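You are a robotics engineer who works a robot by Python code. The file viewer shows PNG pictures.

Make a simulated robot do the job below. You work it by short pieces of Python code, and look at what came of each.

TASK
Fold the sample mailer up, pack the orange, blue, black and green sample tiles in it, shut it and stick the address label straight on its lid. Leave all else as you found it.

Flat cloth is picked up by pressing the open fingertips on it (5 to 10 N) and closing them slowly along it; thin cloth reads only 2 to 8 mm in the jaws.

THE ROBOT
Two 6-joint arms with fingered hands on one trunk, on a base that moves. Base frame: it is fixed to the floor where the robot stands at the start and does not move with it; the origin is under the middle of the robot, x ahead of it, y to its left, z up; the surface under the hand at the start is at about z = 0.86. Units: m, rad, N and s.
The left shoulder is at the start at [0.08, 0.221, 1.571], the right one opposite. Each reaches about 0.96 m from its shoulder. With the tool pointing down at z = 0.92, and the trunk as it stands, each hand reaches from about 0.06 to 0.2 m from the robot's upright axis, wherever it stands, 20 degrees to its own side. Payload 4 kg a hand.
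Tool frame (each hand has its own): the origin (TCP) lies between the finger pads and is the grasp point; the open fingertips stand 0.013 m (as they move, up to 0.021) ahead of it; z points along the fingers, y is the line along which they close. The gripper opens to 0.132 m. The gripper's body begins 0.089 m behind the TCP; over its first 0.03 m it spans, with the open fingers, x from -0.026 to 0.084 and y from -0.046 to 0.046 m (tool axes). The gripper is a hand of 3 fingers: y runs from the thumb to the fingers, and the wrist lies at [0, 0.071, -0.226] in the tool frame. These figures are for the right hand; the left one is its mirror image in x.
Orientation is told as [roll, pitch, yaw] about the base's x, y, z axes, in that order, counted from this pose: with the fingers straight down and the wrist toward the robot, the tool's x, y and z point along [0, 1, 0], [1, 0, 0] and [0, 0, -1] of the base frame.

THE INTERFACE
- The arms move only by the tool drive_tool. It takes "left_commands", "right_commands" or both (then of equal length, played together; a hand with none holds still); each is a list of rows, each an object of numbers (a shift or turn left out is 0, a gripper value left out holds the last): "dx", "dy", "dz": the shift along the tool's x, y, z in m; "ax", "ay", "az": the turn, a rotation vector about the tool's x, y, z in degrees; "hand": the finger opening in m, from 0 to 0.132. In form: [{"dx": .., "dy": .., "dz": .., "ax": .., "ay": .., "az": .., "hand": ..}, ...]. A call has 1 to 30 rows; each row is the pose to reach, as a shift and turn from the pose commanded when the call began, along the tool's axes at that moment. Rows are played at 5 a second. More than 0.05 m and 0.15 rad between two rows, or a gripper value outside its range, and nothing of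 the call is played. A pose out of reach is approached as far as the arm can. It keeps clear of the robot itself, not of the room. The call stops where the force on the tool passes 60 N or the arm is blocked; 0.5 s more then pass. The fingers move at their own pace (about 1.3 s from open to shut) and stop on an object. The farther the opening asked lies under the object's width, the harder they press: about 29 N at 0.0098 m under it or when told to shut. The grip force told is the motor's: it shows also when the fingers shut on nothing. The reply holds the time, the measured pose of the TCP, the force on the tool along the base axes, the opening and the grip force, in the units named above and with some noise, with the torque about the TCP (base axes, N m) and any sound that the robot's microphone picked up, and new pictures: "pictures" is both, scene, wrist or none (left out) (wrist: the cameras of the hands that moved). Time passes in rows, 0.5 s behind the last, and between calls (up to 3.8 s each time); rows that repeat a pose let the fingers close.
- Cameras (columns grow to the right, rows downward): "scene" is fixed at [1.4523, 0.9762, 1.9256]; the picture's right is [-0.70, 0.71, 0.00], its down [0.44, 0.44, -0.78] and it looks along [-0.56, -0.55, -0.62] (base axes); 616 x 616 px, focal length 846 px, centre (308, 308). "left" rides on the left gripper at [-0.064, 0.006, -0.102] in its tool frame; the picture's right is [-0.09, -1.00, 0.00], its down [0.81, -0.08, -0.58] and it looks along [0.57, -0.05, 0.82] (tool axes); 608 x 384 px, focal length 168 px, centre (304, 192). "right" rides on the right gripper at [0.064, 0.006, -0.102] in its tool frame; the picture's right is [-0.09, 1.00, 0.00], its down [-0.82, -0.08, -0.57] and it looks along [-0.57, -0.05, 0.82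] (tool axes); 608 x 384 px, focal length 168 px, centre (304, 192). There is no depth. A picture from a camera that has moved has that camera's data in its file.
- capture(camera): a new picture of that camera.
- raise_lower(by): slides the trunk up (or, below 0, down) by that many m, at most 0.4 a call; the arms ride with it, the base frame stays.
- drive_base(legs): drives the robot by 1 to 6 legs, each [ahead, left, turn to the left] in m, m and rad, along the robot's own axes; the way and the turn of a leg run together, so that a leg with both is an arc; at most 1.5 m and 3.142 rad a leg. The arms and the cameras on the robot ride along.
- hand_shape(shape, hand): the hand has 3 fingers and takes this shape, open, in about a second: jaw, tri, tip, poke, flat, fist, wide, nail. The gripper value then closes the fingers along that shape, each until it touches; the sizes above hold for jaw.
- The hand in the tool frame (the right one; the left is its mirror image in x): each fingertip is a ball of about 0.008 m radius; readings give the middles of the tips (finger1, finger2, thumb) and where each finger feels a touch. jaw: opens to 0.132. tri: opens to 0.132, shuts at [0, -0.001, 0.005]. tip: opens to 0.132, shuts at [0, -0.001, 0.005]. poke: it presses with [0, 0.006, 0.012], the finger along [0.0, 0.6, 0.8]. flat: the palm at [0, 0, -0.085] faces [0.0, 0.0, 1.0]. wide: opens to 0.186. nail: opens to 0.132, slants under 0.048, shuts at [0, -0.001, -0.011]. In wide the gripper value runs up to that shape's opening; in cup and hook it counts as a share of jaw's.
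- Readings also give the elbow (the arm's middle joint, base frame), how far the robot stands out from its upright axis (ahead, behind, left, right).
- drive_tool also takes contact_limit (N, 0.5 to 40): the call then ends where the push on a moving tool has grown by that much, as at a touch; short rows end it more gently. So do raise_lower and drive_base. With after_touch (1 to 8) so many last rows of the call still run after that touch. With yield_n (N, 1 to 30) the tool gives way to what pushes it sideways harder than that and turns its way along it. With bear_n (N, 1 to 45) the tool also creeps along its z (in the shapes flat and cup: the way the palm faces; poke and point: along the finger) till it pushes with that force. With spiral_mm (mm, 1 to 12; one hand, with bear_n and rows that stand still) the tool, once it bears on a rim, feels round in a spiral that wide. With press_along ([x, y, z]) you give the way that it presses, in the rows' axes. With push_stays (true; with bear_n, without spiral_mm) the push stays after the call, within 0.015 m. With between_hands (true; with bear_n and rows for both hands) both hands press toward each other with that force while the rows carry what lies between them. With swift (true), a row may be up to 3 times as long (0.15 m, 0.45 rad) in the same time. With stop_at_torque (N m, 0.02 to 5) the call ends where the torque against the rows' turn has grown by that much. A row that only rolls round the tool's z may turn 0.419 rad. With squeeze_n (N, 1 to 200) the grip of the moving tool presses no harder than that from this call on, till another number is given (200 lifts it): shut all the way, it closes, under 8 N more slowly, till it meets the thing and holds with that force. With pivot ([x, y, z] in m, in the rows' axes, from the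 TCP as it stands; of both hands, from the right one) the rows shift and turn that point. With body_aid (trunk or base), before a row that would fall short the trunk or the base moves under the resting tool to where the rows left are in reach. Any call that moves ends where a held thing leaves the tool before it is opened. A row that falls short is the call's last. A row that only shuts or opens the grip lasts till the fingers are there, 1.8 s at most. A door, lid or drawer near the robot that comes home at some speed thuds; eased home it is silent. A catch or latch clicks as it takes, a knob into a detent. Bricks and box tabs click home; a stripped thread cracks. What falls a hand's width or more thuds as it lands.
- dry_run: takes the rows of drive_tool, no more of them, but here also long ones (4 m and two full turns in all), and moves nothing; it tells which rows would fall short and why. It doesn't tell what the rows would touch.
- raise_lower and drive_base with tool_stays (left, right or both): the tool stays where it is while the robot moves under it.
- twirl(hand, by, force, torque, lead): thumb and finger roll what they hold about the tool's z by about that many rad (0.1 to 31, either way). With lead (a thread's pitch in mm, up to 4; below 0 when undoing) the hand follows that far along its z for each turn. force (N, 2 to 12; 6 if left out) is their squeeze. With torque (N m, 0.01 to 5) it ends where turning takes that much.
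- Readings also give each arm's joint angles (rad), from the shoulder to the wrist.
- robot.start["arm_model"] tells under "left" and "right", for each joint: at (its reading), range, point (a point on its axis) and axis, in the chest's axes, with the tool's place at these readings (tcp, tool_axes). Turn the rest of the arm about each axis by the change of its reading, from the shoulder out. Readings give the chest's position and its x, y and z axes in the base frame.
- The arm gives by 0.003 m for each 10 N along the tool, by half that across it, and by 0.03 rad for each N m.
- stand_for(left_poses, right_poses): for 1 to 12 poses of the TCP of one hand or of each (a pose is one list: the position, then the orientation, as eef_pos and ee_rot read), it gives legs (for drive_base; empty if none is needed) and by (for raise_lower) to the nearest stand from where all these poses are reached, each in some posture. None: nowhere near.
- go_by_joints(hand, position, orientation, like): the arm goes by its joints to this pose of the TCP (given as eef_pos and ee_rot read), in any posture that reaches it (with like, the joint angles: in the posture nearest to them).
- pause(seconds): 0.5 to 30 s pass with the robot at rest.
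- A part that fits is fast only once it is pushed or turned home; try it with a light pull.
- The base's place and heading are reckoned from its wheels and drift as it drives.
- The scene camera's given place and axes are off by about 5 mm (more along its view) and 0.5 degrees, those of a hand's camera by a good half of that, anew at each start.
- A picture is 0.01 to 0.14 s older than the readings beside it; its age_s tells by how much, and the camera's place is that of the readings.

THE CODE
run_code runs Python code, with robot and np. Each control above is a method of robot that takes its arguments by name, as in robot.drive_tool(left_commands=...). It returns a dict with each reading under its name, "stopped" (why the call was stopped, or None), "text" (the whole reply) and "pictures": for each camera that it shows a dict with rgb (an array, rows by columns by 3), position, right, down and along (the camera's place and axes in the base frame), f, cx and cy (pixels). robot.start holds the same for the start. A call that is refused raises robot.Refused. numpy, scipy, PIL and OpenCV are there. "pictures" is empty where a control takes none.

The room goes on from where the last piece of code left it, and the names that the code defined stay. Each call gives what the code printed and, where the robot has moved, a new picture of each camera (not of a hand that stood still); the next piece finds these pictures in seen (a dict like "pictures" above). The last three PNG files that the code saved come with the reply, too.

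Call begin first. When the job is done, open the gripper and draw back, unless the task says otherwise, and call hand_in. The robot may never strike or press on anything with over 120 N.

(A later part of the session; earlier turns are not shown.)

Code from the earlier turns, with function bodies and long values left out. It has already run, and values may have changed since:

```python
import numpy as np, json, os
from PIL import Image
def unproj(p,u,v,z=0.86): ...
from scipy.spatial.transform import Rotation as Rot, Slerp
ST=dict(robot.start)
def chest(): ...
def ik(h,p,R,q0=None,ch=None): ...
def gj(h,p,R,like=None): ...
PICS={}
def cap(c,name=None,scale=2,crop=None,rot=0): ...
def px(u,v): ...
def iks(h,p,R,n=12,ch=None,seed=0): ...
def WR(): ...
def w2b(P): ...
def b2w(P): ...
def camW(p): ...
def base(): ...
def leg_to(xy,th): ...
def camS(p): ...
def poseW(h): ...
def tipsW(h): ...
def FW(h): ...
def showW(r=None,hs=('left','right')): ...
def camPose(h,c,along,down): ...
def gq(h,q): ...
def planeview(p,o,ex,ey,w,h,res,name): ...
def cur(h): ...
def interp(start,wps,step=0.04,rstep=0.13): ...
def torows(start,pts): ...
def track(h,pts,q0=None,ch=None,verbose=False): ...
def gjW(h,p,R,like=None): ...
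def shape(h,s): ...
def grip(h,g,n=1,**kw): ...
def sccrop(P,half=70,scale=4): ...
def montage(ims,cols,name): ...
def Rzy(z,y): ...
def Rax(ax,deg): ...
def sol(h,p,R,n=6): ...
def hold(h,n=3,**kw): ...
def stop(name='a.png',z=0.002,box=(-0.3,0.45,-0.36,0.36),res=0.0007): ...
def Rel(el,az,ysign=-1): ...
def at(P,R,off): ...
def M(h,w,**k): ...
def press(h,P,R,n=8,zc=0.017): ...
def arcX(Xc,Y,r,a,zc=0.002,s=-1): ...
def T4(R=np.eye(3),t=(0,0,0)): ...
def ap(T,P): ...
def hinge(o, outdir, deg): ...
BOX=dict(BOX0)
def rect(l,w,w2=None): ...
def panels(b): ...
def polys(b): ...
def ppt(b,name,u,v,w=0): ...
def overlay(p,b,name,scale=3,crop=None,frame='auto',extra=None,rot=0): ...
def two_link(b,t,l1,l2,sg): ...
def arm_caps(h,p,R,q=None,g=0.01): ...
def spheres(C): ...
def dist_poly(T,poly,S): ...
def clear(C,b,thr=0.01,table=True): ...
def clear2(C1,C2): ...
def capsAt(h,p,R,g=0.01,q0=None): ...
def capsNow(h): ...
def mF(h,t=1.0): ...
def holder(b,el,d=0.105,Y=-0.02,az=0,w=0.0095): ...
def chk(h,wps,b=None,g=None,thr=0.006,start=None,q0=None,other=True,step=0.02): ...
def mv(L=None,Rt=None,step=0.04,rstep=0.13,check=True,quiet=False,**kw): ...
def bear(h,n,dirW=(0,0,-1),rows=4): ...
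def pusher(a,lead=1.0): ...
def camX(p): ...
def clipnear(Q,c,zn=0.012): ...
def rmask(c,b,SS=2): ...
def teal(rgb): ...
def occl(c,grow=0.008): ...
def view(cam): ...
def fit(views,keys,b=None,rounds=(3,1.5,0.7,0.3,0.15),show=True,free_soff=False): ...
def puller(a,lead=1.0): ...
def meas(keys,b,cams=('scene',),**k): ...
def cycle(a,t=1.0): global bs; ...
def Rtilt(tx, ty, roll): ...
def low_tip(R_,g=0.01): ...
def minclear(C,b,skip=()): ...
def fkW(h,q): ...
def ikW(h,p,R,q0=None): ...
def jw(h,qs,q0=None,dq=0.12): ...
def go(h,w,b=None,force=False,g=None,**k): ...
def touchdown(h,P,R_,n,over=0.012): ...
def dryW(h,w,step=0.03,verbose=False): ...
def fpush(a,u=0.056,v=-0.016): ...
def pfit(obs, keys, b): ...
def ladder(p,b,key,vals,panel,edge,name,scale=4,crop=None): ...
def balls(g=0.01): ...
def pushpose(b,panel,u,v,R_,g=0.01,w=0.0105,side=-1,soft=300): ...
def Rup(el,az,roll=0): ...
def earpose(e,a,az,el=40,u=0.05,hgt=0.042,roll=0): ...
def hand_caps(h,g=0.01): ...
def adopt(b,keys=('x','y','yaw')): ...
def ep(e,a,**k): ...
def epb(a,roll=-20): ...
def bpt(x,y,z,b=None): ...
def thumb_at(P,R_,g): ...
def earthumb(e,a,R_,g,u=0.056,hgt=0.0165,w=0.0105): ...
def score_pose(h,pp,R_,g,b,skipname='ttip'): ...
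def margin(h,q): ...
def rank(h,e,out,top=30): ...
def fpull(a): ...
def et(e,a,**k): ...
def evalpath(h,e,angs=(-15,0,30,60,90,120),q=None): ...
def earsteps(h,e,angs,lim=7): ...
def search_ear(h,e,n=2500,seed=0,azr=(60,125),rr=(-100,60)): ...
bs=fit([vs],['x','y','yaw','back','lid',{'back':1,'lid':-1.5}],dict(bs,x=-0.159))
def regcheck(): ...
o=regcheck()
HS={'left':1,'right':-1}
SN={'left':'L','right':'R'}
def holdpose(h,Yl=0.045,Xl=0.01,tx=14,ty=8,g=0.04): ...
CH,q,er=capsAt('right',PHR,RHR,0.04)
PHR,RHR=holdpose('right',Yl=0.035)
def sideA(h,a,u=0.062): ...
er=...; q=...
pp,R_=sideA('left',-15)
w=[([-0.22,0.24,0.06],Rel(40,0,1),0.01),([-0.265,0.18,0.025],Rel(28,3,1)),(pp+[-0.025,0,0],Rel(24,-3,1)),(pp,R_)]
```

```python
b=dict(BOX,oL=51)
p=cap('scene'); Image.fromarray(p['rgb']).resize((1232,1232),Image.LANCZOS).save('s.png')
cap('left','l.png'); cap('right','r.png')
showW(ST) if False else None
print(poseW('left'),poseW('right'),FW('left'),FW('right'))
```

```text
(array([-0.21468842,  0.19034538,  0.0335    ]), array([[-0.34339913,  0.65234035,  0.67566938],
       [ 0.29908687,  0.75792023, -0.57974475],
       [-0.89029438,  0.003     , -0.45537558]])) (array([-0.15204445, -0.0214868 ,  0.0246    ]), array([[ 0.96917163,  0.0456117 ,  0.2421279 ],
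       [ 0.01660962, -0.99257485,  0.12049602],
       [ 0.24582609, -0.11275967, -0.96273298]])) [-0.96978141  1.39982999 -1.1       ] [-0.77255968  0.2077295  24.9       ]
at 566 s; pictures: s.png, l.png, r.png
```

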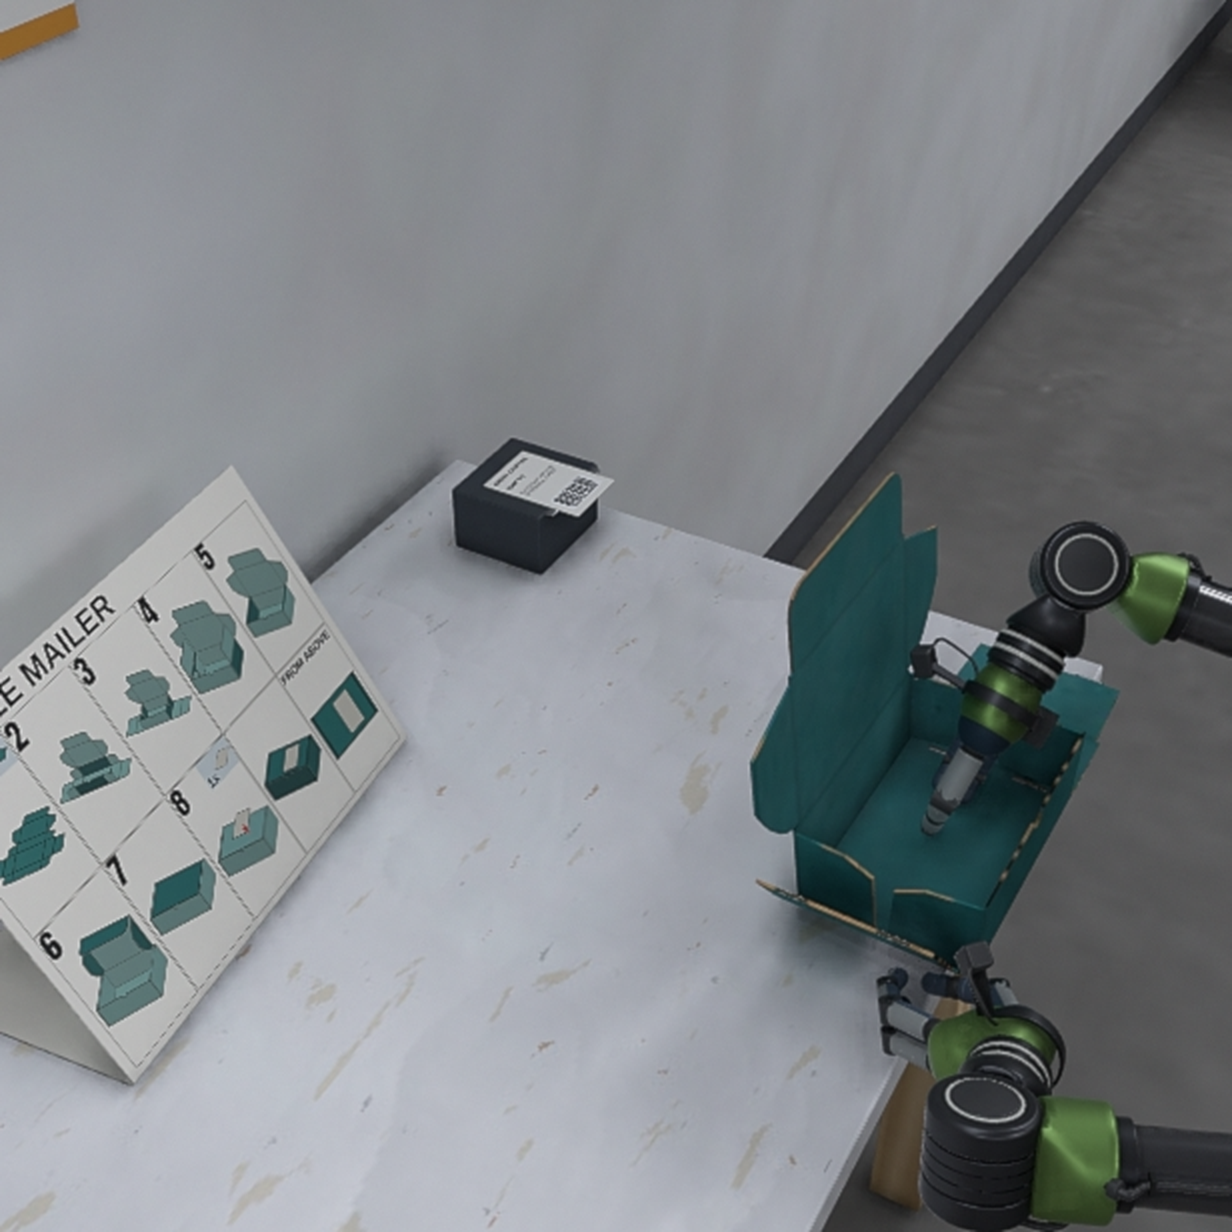

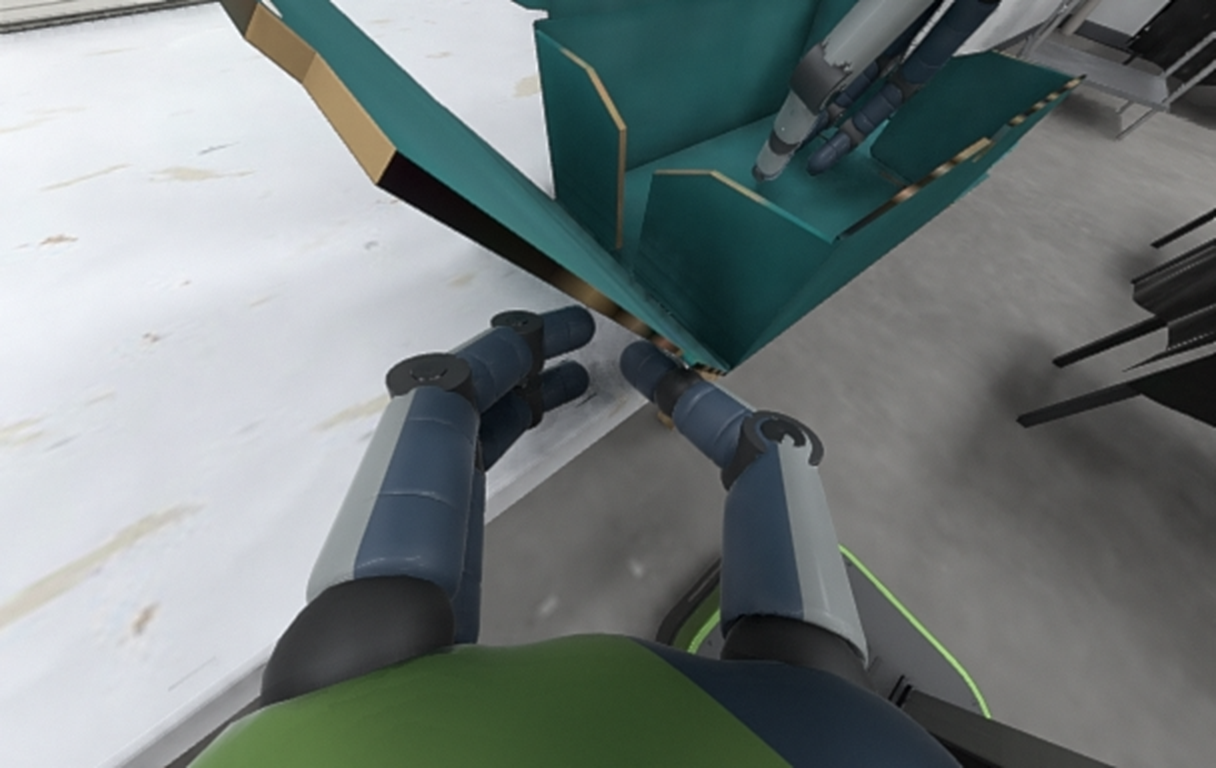

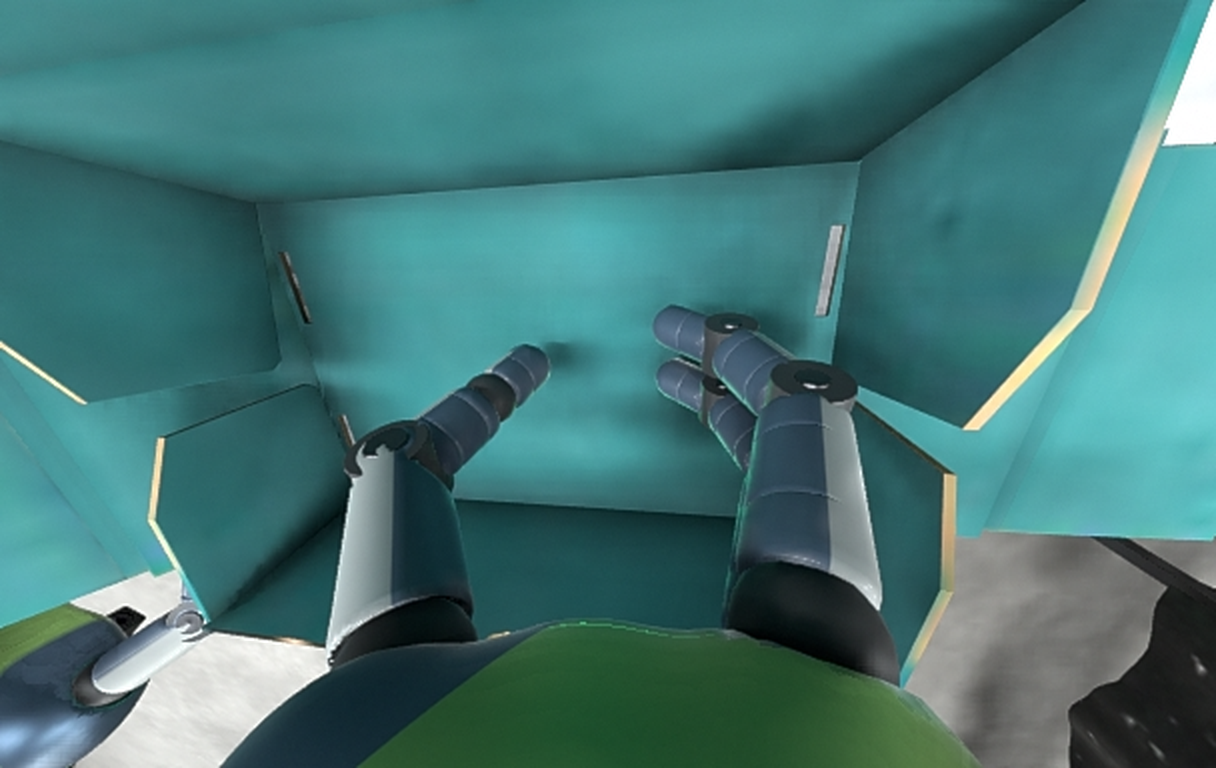

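```python
for a in (60,72,85):
    P,R_=sideA('left',a); print(a,P.round(4)); chk('left',[(P,R_)],dict(BOX,oL=a))
for a in (60,72):
    mv(L=[sideA('left',a)],step=0.006,rstep=0.06,quiet=True); print(a,mF('left',0.6),FW('right').round(1))
b=meas(['oL','x','y','yaw'],dict(bs,oL=75))
overlay(PICS['scene'],b,'s.png',scale=4,crop=(340,220,600,540))
cap('left','l.png');
```

```text
60 [-0.2125  0.1787  0.0489]
left ikerr 0.0 jump 0.05 qend [ 0.36  0.03  0.    1.54  1.18 -1.95  0.19] hits {'oL': ('tmid', -0.002, '2/2'), 'sL': ('tmid', 0.002, '2/2')} other ('ttip', 'tprox', 0.134)
72 [-0.2104  0.1687  0.0573]
left ikerr 0.0 jump 0.06 qend [ 0.33  0.04  0.    1.57  1.18 -1.96  0.23] hits {'oL': ('tmid', 0.0, '2/2'), 'sL': ('tmid', 0.003, '2/2')} other ('ttip', 'tprox', 0.123)
85 [-0.2089  0.1557  0.0633]
left ikerr 0.0 jump 0.04 qend [ 0.3   0.05  0.    1.58  1.18 -1.96  0.26] hits {'oL': ('ttip', 0.001, '3/3'), 'sL': ('tmid', 0.005, '3/3')} other ('ttip', 'tprox', 0.11)
60 (array([-0.19,  0.97, -1.35]), [None, None, [-0.0069, -0.0319, -0.0116]]) [-0.5 -0.9 25.3]
72 (array([-0.52,  1.48, -1.14]), [None, None, [-0.0047, -0.0208, 0.009]]) [-0.4  0.4 25.5]
cost 1077 -> 529 {'oL': 73.5, 'x': -0.1574, 'y': 0.007, 'yaw': -0.4}
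at 570 s; pictures: scene, left, s.png, l.png
```

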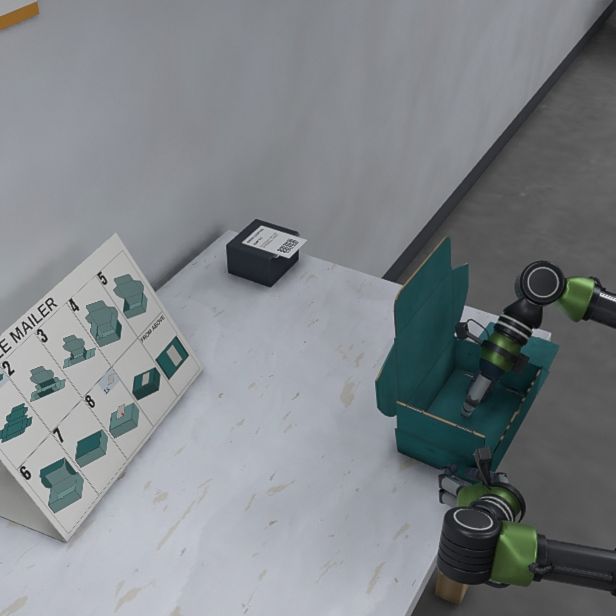

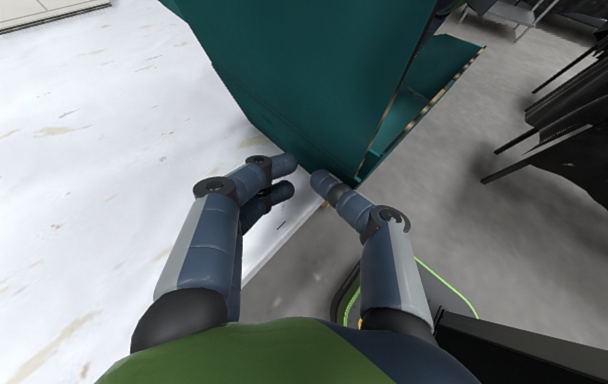

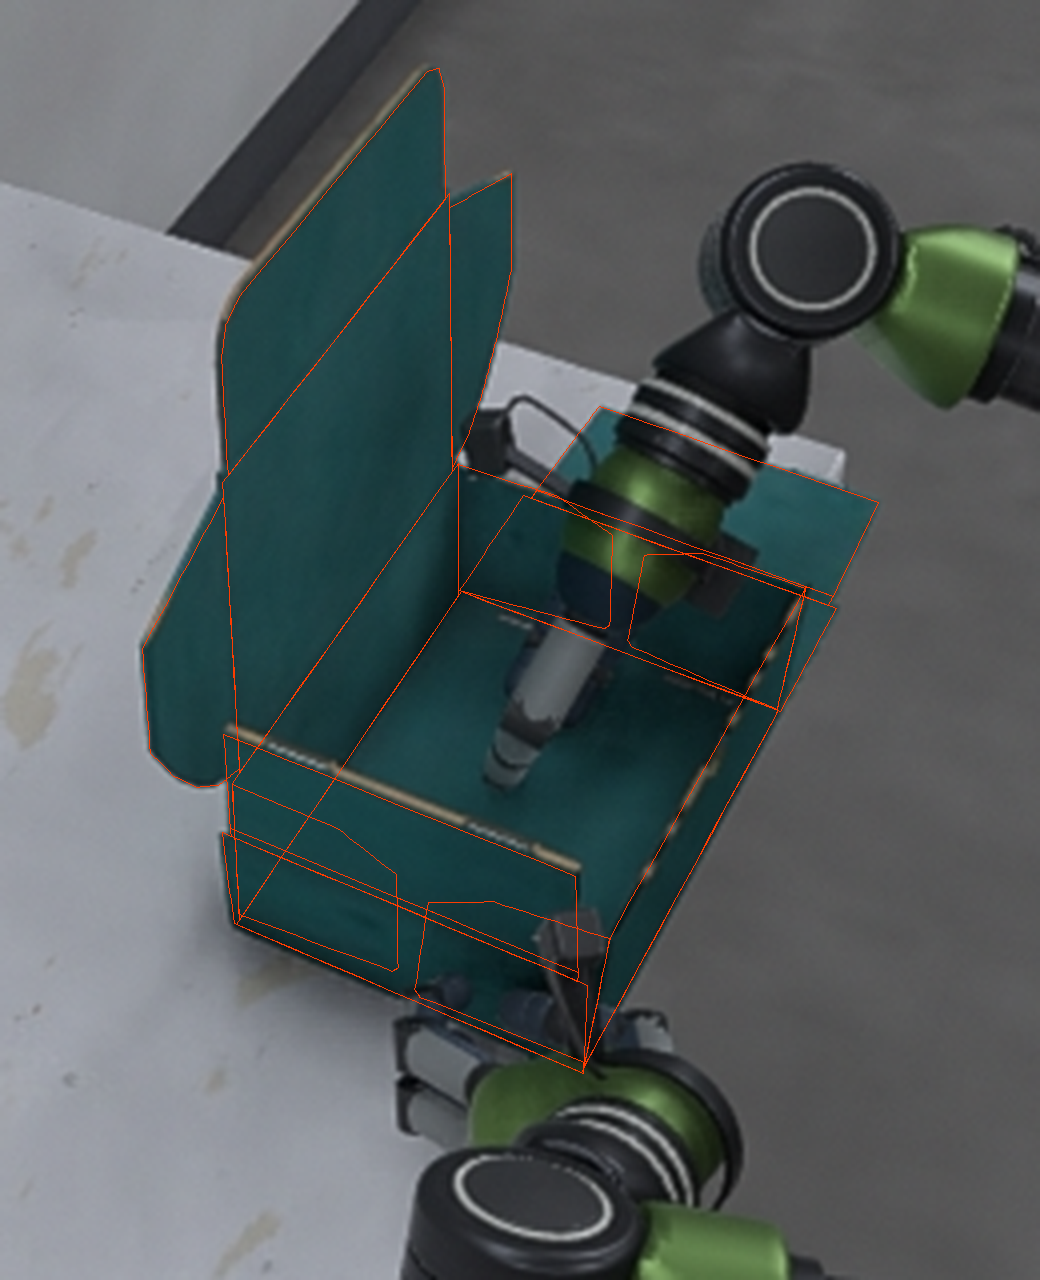

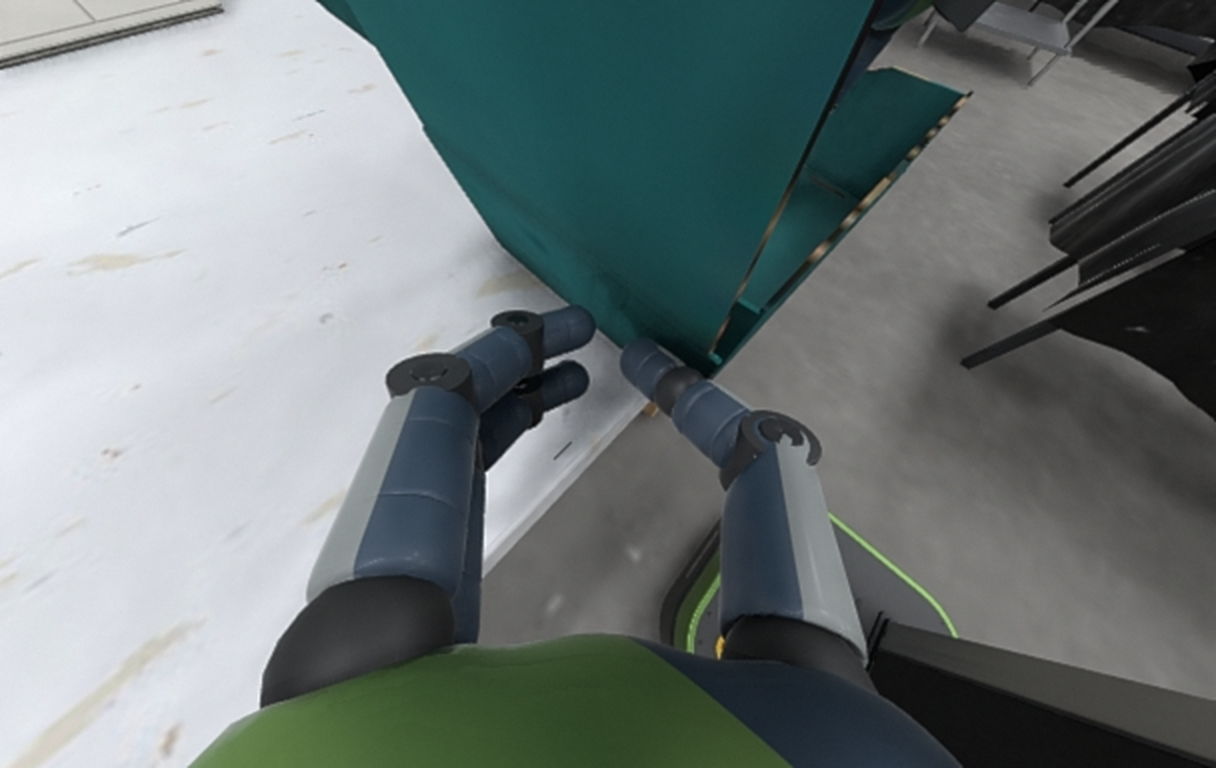

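```python
print(bs)
for a in (82,87,91):
    mv(L=[sideA('left',a)],step=0.004,rstep=0.06,quiet=True); F=mF('left',0.6); print(a,F,FW('right').round(1))
    if np.linalg.norm(F[0])>5: break
b=meas(['oL','x','y','yaw','iL'],dict(b,oL=88))
overlay(PICS['scene'],b,'s.png',scale=4,crop=(340,220,600,540))
cap('right','r.png');
```

```text
{'x': -0.1602, 'y': 0.007000000000000001, 'yaw': 0.6250000000000001, 'pitch': 0, 'z': 0.001, 'front': 90, 'back': 83.3, 'lid': -0.3500000000000011, 'tuck': 0, 'dustL': -1.2, 'dustR': 0.09999999999999987, 'eFL': 88, 'eFR': 86, 'eBL': 88, 'eBR': 89, 'oL': 0, 'sL': 0, 'iL': 0, 'oR': 0, 'sR': 0, 'iR': 0}
82 (array([-0.4 ,  1.61, -1.12]), [None, None, [-0.0051, -0.021, 0.0081]]) [-0.  -0.1 25.2]
87 (array([-0.23,  1.44, -0.68]), [None, None, [-0.0047, -0.0189, 0.0111]]) [-0.3 -0.7 24.5]
91 (array([-1.62,  4.63, -0.84]), [None, None, [-0.0052, -0.0156, 0.0121]]) [ 0.  -1.  25.5]
cost 406 -> 401 {'oL': 80.0, 'x': -0.1574, 'y': 0.007, 'yaw': -0.4, 'iL': 0}
at 574 s; pictures: scene, left, s.png, r.png
```

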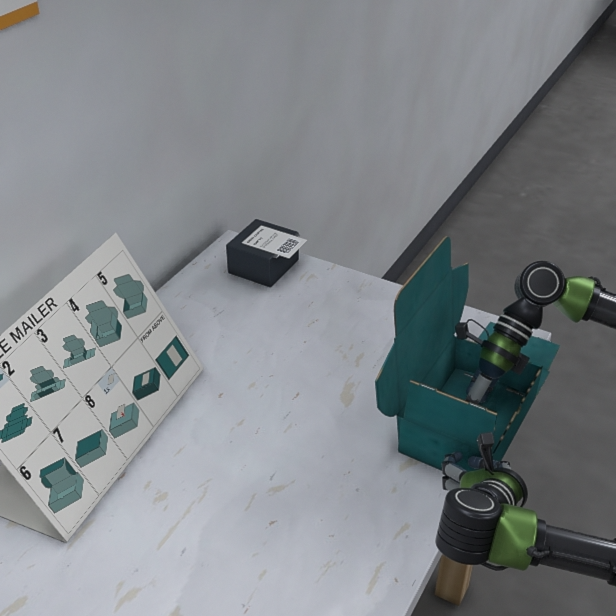

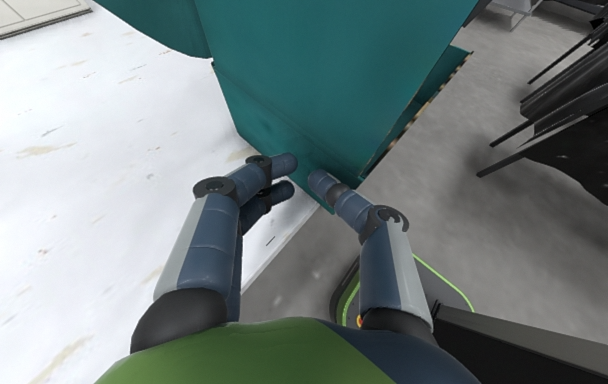

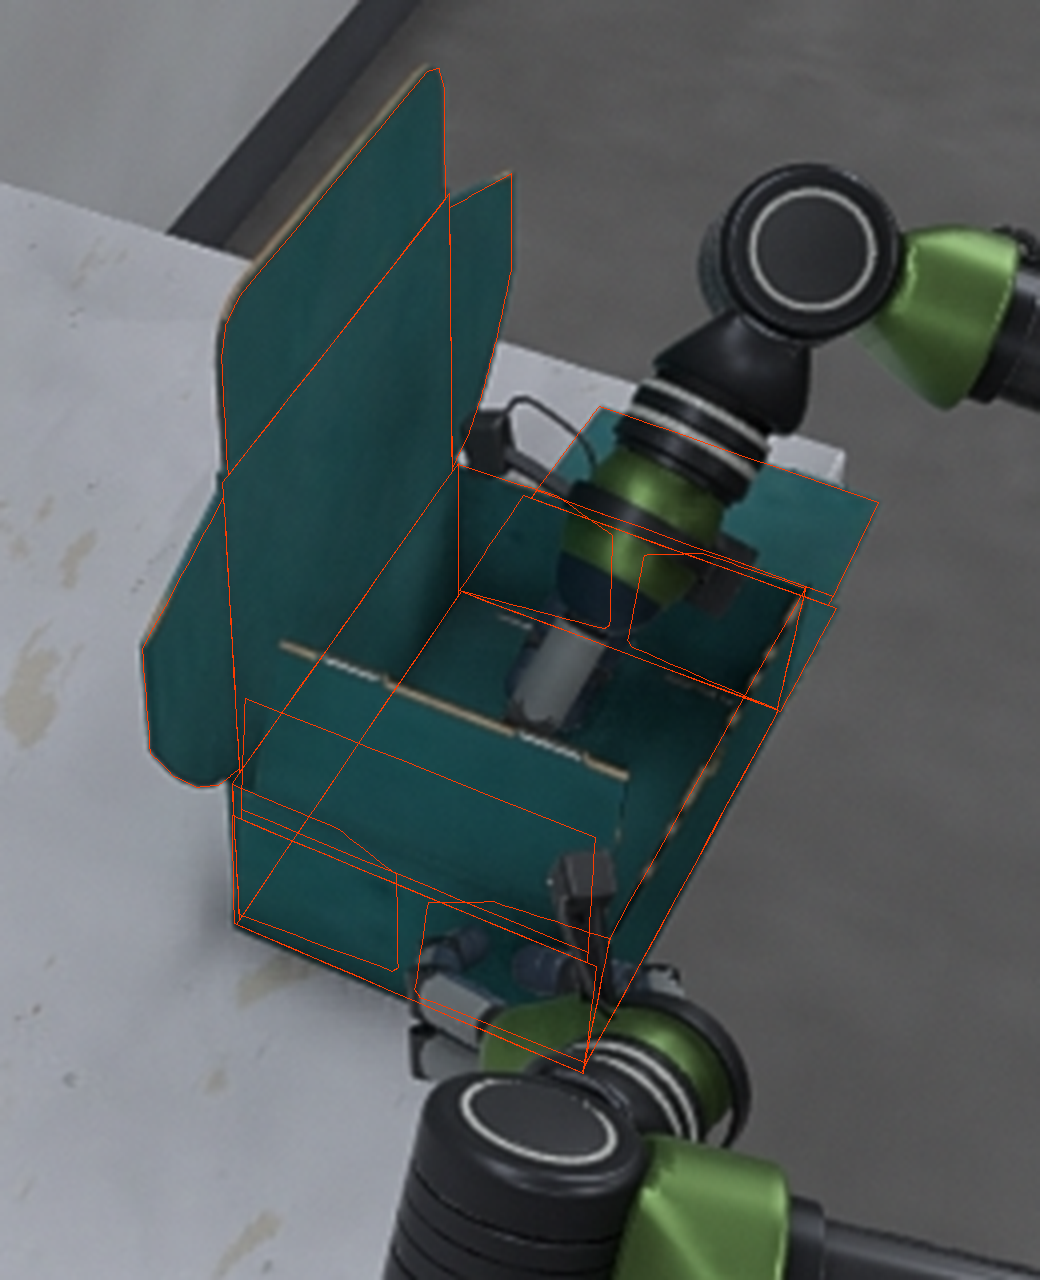

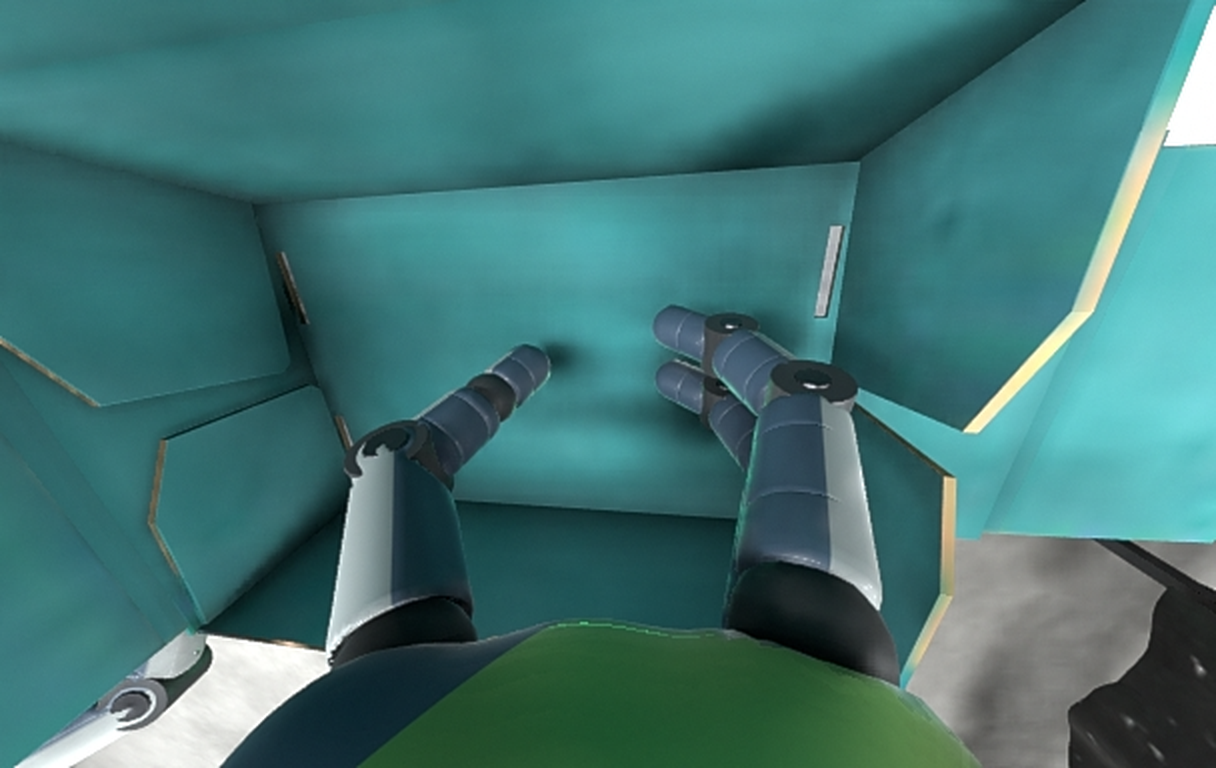

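```python
bs.update(x=b['x'],y=b['y'],yaw=b['yaw']); 
BOX.update(x=-0.1595,y=0.0115,yaw=0.0,oL=90)
def flapb(n,th,o=90,b=None):
    b=dict(b or BOX); b['o'+n]=o; b['s'+n]=min(th*0.6,90) if th<150 else 90; b['i'+n]=th-b['s'+n]; return b
def rollB(h,th,u=0.05,Xl=-0.008,tx=15,o=90,fy=0.1305,gmax=0.07,tys=(52,40,24,8,0)):
    s_=HS[h]; n=SN[h]; b=flapb(n,th,o)
    ty=np.interp(th,[0,45,90,135,180],tys)
    R_=Rax([0,0,1],BOX['yaw'])@Rax([0,1,0],-tx)@Rax([1,0,0],-s_*ty)@Rzy([0,0,-1],[0,s_,0])
    C=ppt(b,'i'+n,u,-s_*Xl,-0.0105)
    Cl=Rax([0,0,1],-BOX['yaw'])@(C-[BOX['x'],BOX['y'],0])
    g=(fy-s_*Cl[1])/np.cos(np.radians(ty))-0.017
    if th<90: g=0.06
    g=float(np.clip(g,0.0,gmax))
    P,_=thumb_at(C,R_,g)
    return (P,R_,g),b,Cl
q=None
for th in (0,20,45,70,90,110,135,160,180):
    w,b,Cl=rollB('left',th); C,q,e=capsAt('left',w[0],w[1],w[2],q)
    print(th,Cl.round(3),'g',round(w[2],3),'z',w[1][:,2].round(2),'e',round(e,4),q.round(2),clear(C,b,0.008),clear2(C,capsNow('right')))
    print('     holder',clear(capsNow('right'),b,0.02))
```

```text
0 [-0.008  0.129  0.136] g 0.06 z [ 0.16 -0.79 -0.59] e 0.0 [ 0.3   0.34  0.    1.25  1.61 -1.9   1.34] {'iL': ('ttip', 0.001)} ('ttip', 'tprox', 0.112)
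     holder {'base': ('ftip', 0.003), 'table': ('ftip', 0.005)}
20 [-0.008  0.11   0.137] g 0.06 z [ 0.18 -0.73 -0.66] e 0.0 [ 0.26  0.3   0.    1.37  1.54 -1.84  1.4 ] {'iL': ('ttip', 0.001)} ('ttip', 'tprox', 0.095)
     holder {'base': ('ftip', 0.003), 'table': ('ftip', 0.005)}
45 [-0.008  0.087  0.129] g 0.06 z [ 0.2  -0.64 -0.74] e 0.0 [ 0.2   0.25  0.    1.48  1.43 -1.76  1.45] {'iL': ('ttip', 0.001)} ('ttip', 'tprox', 0.072)
     holder {'base': ('ftip', 0.003), 'table': ('ftip', 0.005)}
70 [-0.008  0.07   0.112] g 0.06 z [ 0.22 -0.52 -0.83] e 0.0 [ 0.12  0.22  0.    1.58  1.27 -1.69  1.5 ] {'oL': ('ftip', 0.008), 'iL': ('ttip', 0.001)} ('ttip', 'tprox', 0.049)
     holder {'base': ('ftip', 0.003), 'table': ('ftip', 0.005)}
90 [-0.008  0.063  0.094] g 0.057 z [ 0.24 -0.41 -0.88] e 0.0 [ 0.06  0.19  0.    1.64  1.14 -1.64  1.54] {'eFL': ('ftip', 0.003), 'eBL': ('ftip', 0.003), 'oL': ('ftip', 0.002), 'sL': ('ftip', 0.007), 'iL': ('ttip', 0.001)} ('ttip', 'tprox', 0.034)
     holder {'base': ('ftip', 0.003), 'iL': ('tprox', 0.014), 'table': ('ftip', 0.005)}
110 [-0.008  0.062  0.075] g 0.055 z [ 0.25 -0.29 -0.92] e 0.0 [ 0.01  0.18  0.    1.67  1.   -1.6   1.57] {'eFL': ('ftip', 0.003), 'eBL': ('ftip', 0.003), 'oL': ('ftip', 0.002), 'iL': ('ttip', 0.001)} ('ttip', 'tprox', 0.028)
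     holder {'base': ('ftip', 0.003), 'table': ('ftip', 0.005)}
135 [-0.008  0.069  0.053] g 0.045 z [ 0.26 -0.14 -0.96] e 0.0 [-0.05  0.16  0.    1.69  0.83 -1.56  1.61] {'eFL': ('ftip', 0.003), 'eBL': ('ftip', 0.003), 'oL': ('ftip', 0.002), 'iL': ('ttip', 0.001)} ('tmid', 'tprox', 0.027)
     holder {'base': ('ftip', 0.003), 'table': ('ftip', 0.005)}
160 [-0.008  0.085  0.036] g 0.029 z [ 0.26 -0.06 -0.96] e 0.0 [-0.08  0.15  0.    1.68  0.74 -1.54  1.62] {'eFL': ('ftip', 0.003), 'eBL': ('ftip', 0.003), 'oL': ('ftip', 0.002), 'iL': ('ttip', 0.001)} ('tprox', 'tprox', 0.028)
     holder {'base': ('ftip', 0.003), 'table': ('ftip', 0.005)}
180 [-0.008  0.101  0.03 ] g 0.013 z [ 0.26  0.   -0.97] e 0.0 [-0.09  0.15  0.    1.69  0.68 -1.53  1.63] {'eFL': ('ftip', 0.004), 'eBL': ('ftip', 0.003), 'oL': ('ftip', 0.003), 'iL': ('ttip', 0.001)} ('tprox', 'tprox', 0.036)
     holder {'base': ('ftip', 0.003), 'table': ('ftip', 0.005)}
at 574 s; pictures: none, as the robot has not moved
```

```python
from scipy.spatial.transform import Slerp
def thumbW(h):
    P,R_=poseW(h); return P+R_@np.array([0,-ST[h+'_finger_gap']/2-0.009,0.004])
def transB(h,w1,g0=0.01,n=8,out=0.003):
    P0,R0=cur(h); C0=P0+R0@np.array([0,-g0/2-0.009,0.004]); P1,R1,g1=w1; C1=P1+R1@np.array([0,-g1/2-0.009,0.004])
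    sl=Slerp([0,1],Rot.from_matrix([R0,R1])); W_=[]
    for k in range(1,n+1):
        t=k/n; R_=sl(t).as_matrix(); g=g0+(g1-g0)*t; C=C0+(C1-C0)*t+np.array([0,HS[h]*out,0])*min(1,3*t,3*(1-t)+0.3)
        W_.append((*thumb_at(C,R_,g),g))
    return W_
w0,b0,_=rollB('left',0)
T_=transB('left',w0)
chk('left',T_,b0)
mv(L=T_,step=0.008,rstep=0.08,quiet=True); print(mF('left',0.6),FW('right').round(1))
for th in (15,30,45):
    mv(L=[rollB('left',th)[0]],step=0.006,rstep=0.06,quiet=True); print(th,mF('left',0.6),FW('right').round(1))
b=flapb('L',45,b=bs)
overlay(cap('scene'),b,'s.png',scale=4,crop=(340,220,600,540))
overlay(cap('right'),flapb('L',45),'r.png',scale=2); overlay(cap('left'),flapb('L',45),'l.png',scale=2);
```

```text
left ikerr 0.0 jump 0.07 qend [ 0.31  0.34  0.    1.25  1.61 -1.9   1.34] hits {'front': ('tmid', 0.004, '1/16'), 'eFL': ('ttip', 0.0, '1/16'), 'oL': ('ttip', -0.002, '1/16'), 'sL': ('ttip', -0.0, '3/16'), 'iL': ('ttip', 0.001, '5/16')} other ('ttip', 'tprox', 0.102)
(array([-0.05,  0.2 , -0.04]), [None, None, [0.0051, -0.0415, 0.0151]]) [ 0.1 -1.2 24.9]
15 (array([-0.17,  1.35, -0.3 ]), [None, None, [0.005, -0.0431, 0.0145]]) [ 0.1 -1.4 24.2]
30 (array([-0.69,  2.51,  0.25]), [None, None, [0.0057, -0.0426, 0.0137]]) [-0.6 -0.8 25.6]
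45 (array([0.35, 2.39, 1.18]), [None, None, [0.0054, -0.0427, 0.0143]]) [-0.3 -1.  24.2]
at 584 s; pictures: scene, left, s.png, r.png, l.png
```

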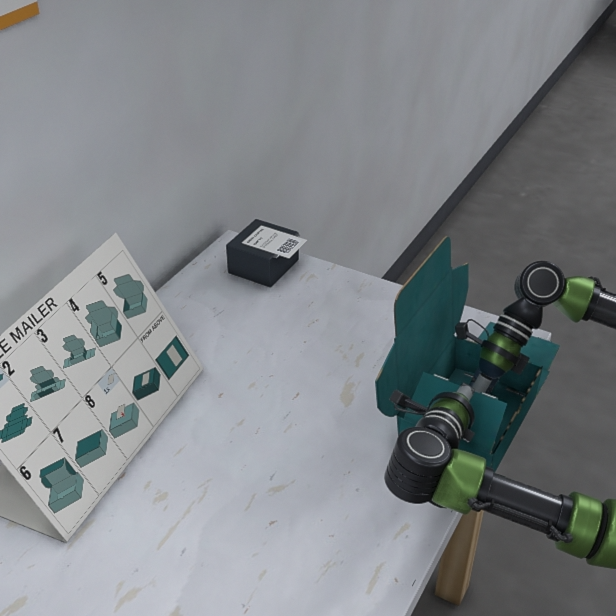

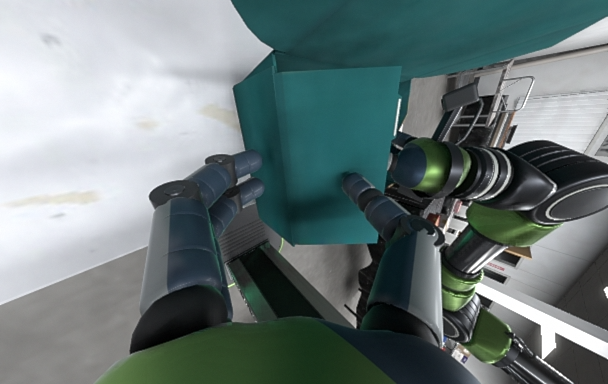

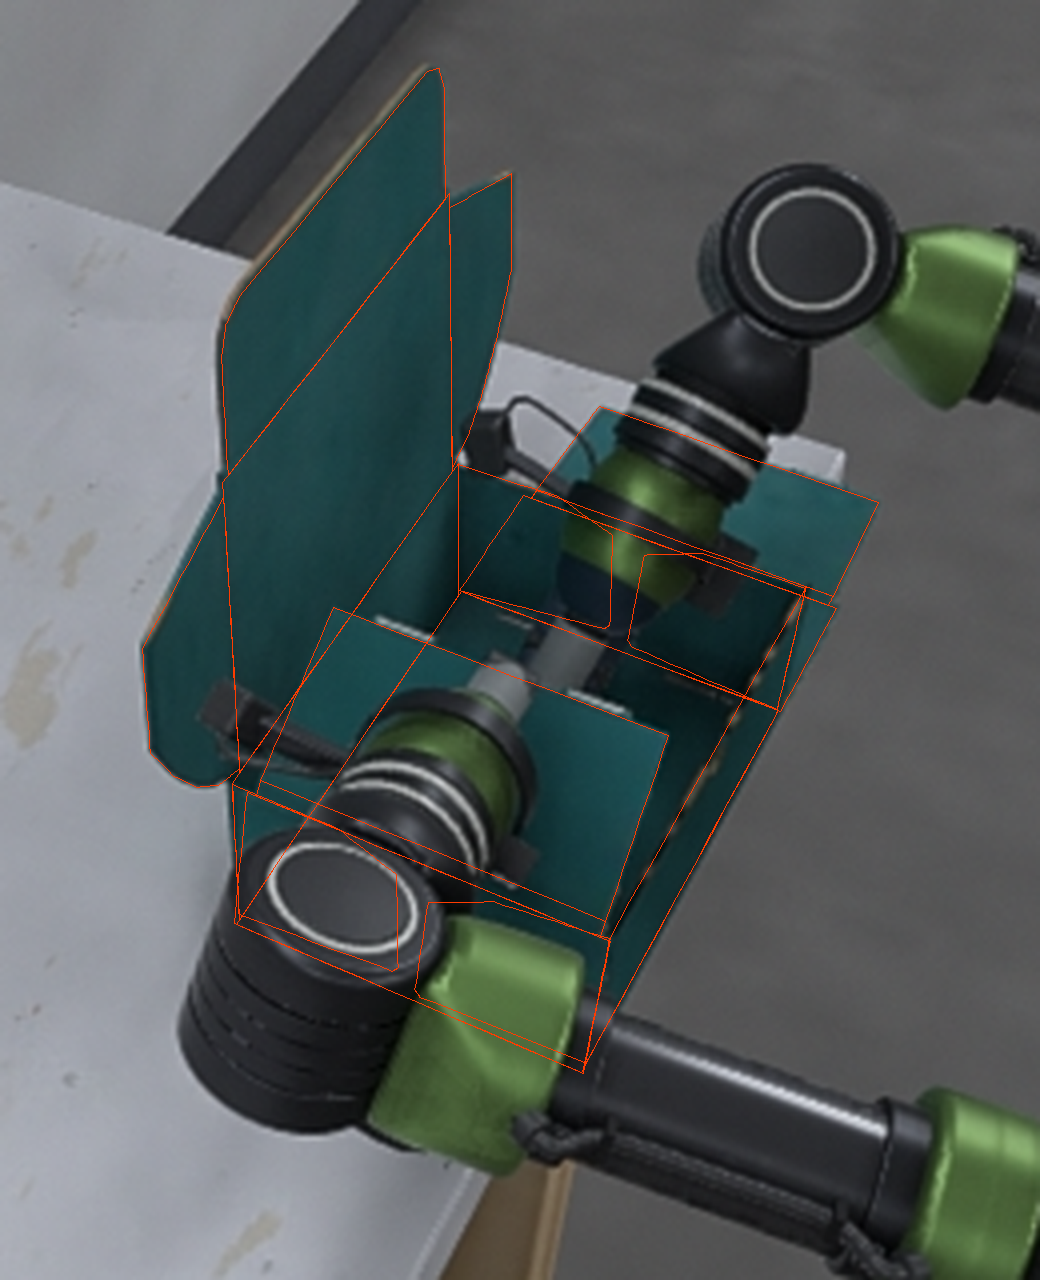

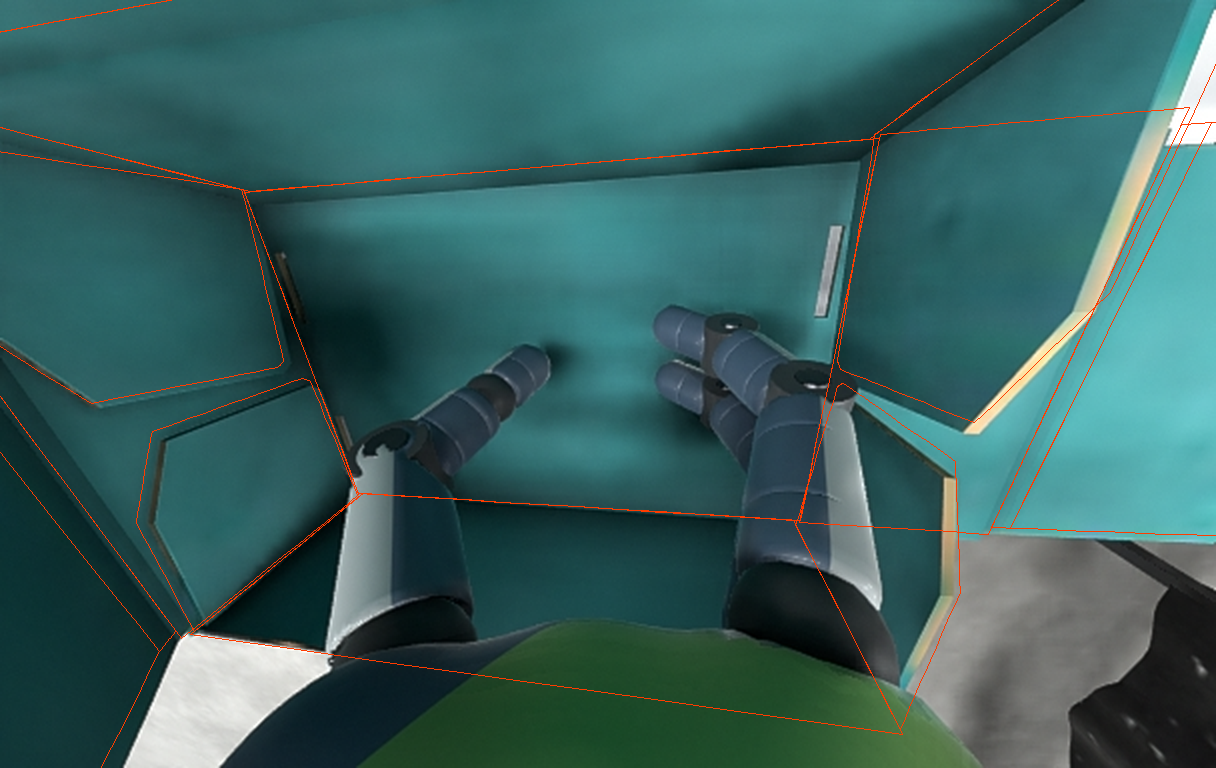

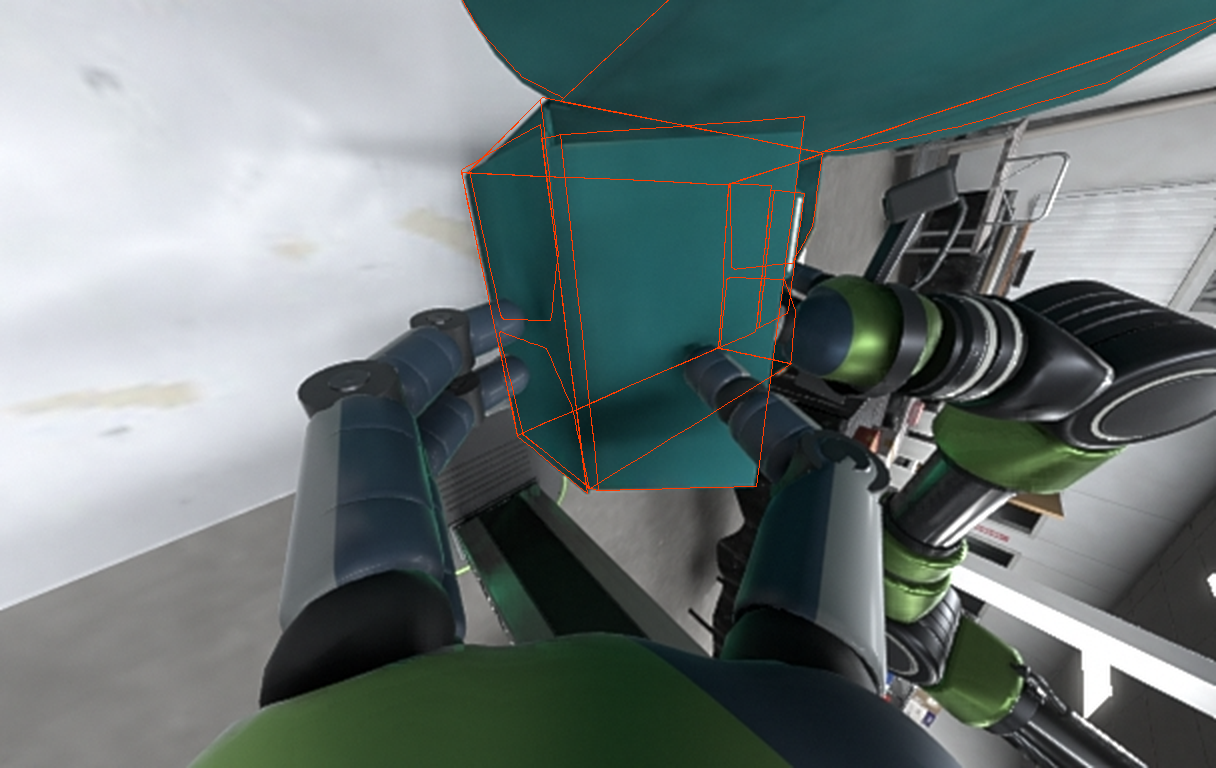

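```python
BOX['x']=-0.161
def rollsteps(h,ths,lim=7,**k):
    o='left' if h=='right' else 'right'
    for th in ths:
        w=rollB(h,th,**k)[0]
        if abs(w[2]-GL[h])<0.0035: w=(*thumb_at(w[0]+w[1]@np.array([0,-w[2]/2-0.009,0.004]),w[1],GL[h]),GL[h])
        GL[h]=w[2]
        r=M(h,[w],step=0.006,rstep=0.06,quiet=True); F=mF(h,0.5)
        print(th,'g',round(w[2],3),ST[h+'_finger_gap'],F,'other',FW(o).round(1),[ (k_,r[k_]) for k_ in r if 'sound' in k_ or 'hear' in k_])
        if np.linalg.norm(F[0])>lim or r['stopped']: print('halt'); return th
    return th
GL={'left':0.06,'right':0.04}
th=rollsteps('left',(60,72,84,95,105))
overlay(cap('scene'),flapb('L',th,b=bs),'s.png',scale=4,crop=(340,220,600,540))
overlay(cap('right'),flapb('L',th),'r.png',scale=2); overlay(cap('left'),flapb('L',th),'l.png',scale=2);
```

```text
60 g 0.06 0.0603 (array([0.69, 1.08, 1.5 ]), [None, None, [0.005, -0.0444, 0.0136]]) other [-0.1 -1.2 25.6] []
72 g 0.06 0.0591 (array([0.11, 1.07, 1.87]), [None, None, [0.006, -0.0438, 0.0143]]) other [-0.6  0.2 25.3] []
84 g 0.06 0.0603 (array([0.5 , 1.32, 1.59]), [None, None, [0.0053, -0.0429, 0.0145]]) other [-1.3 -0.6 25.8] []
95 g 0.06 0.0603 (array([-0.41,  0.47,  2.13]), [None, None, [0.0049, -0.0411, 0.0131]]) other [-0.1 -0.5 24.3] []
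105 g 0.056 0.0589 (array([0.16, 0.6 , 1.53]), [None, None, [0.0019, -0.0371, 0.0112]]) other [-1.3 -0.3 24.5] []
at 592 s; pictures: scene, left, s.png, r.png, l.png
```

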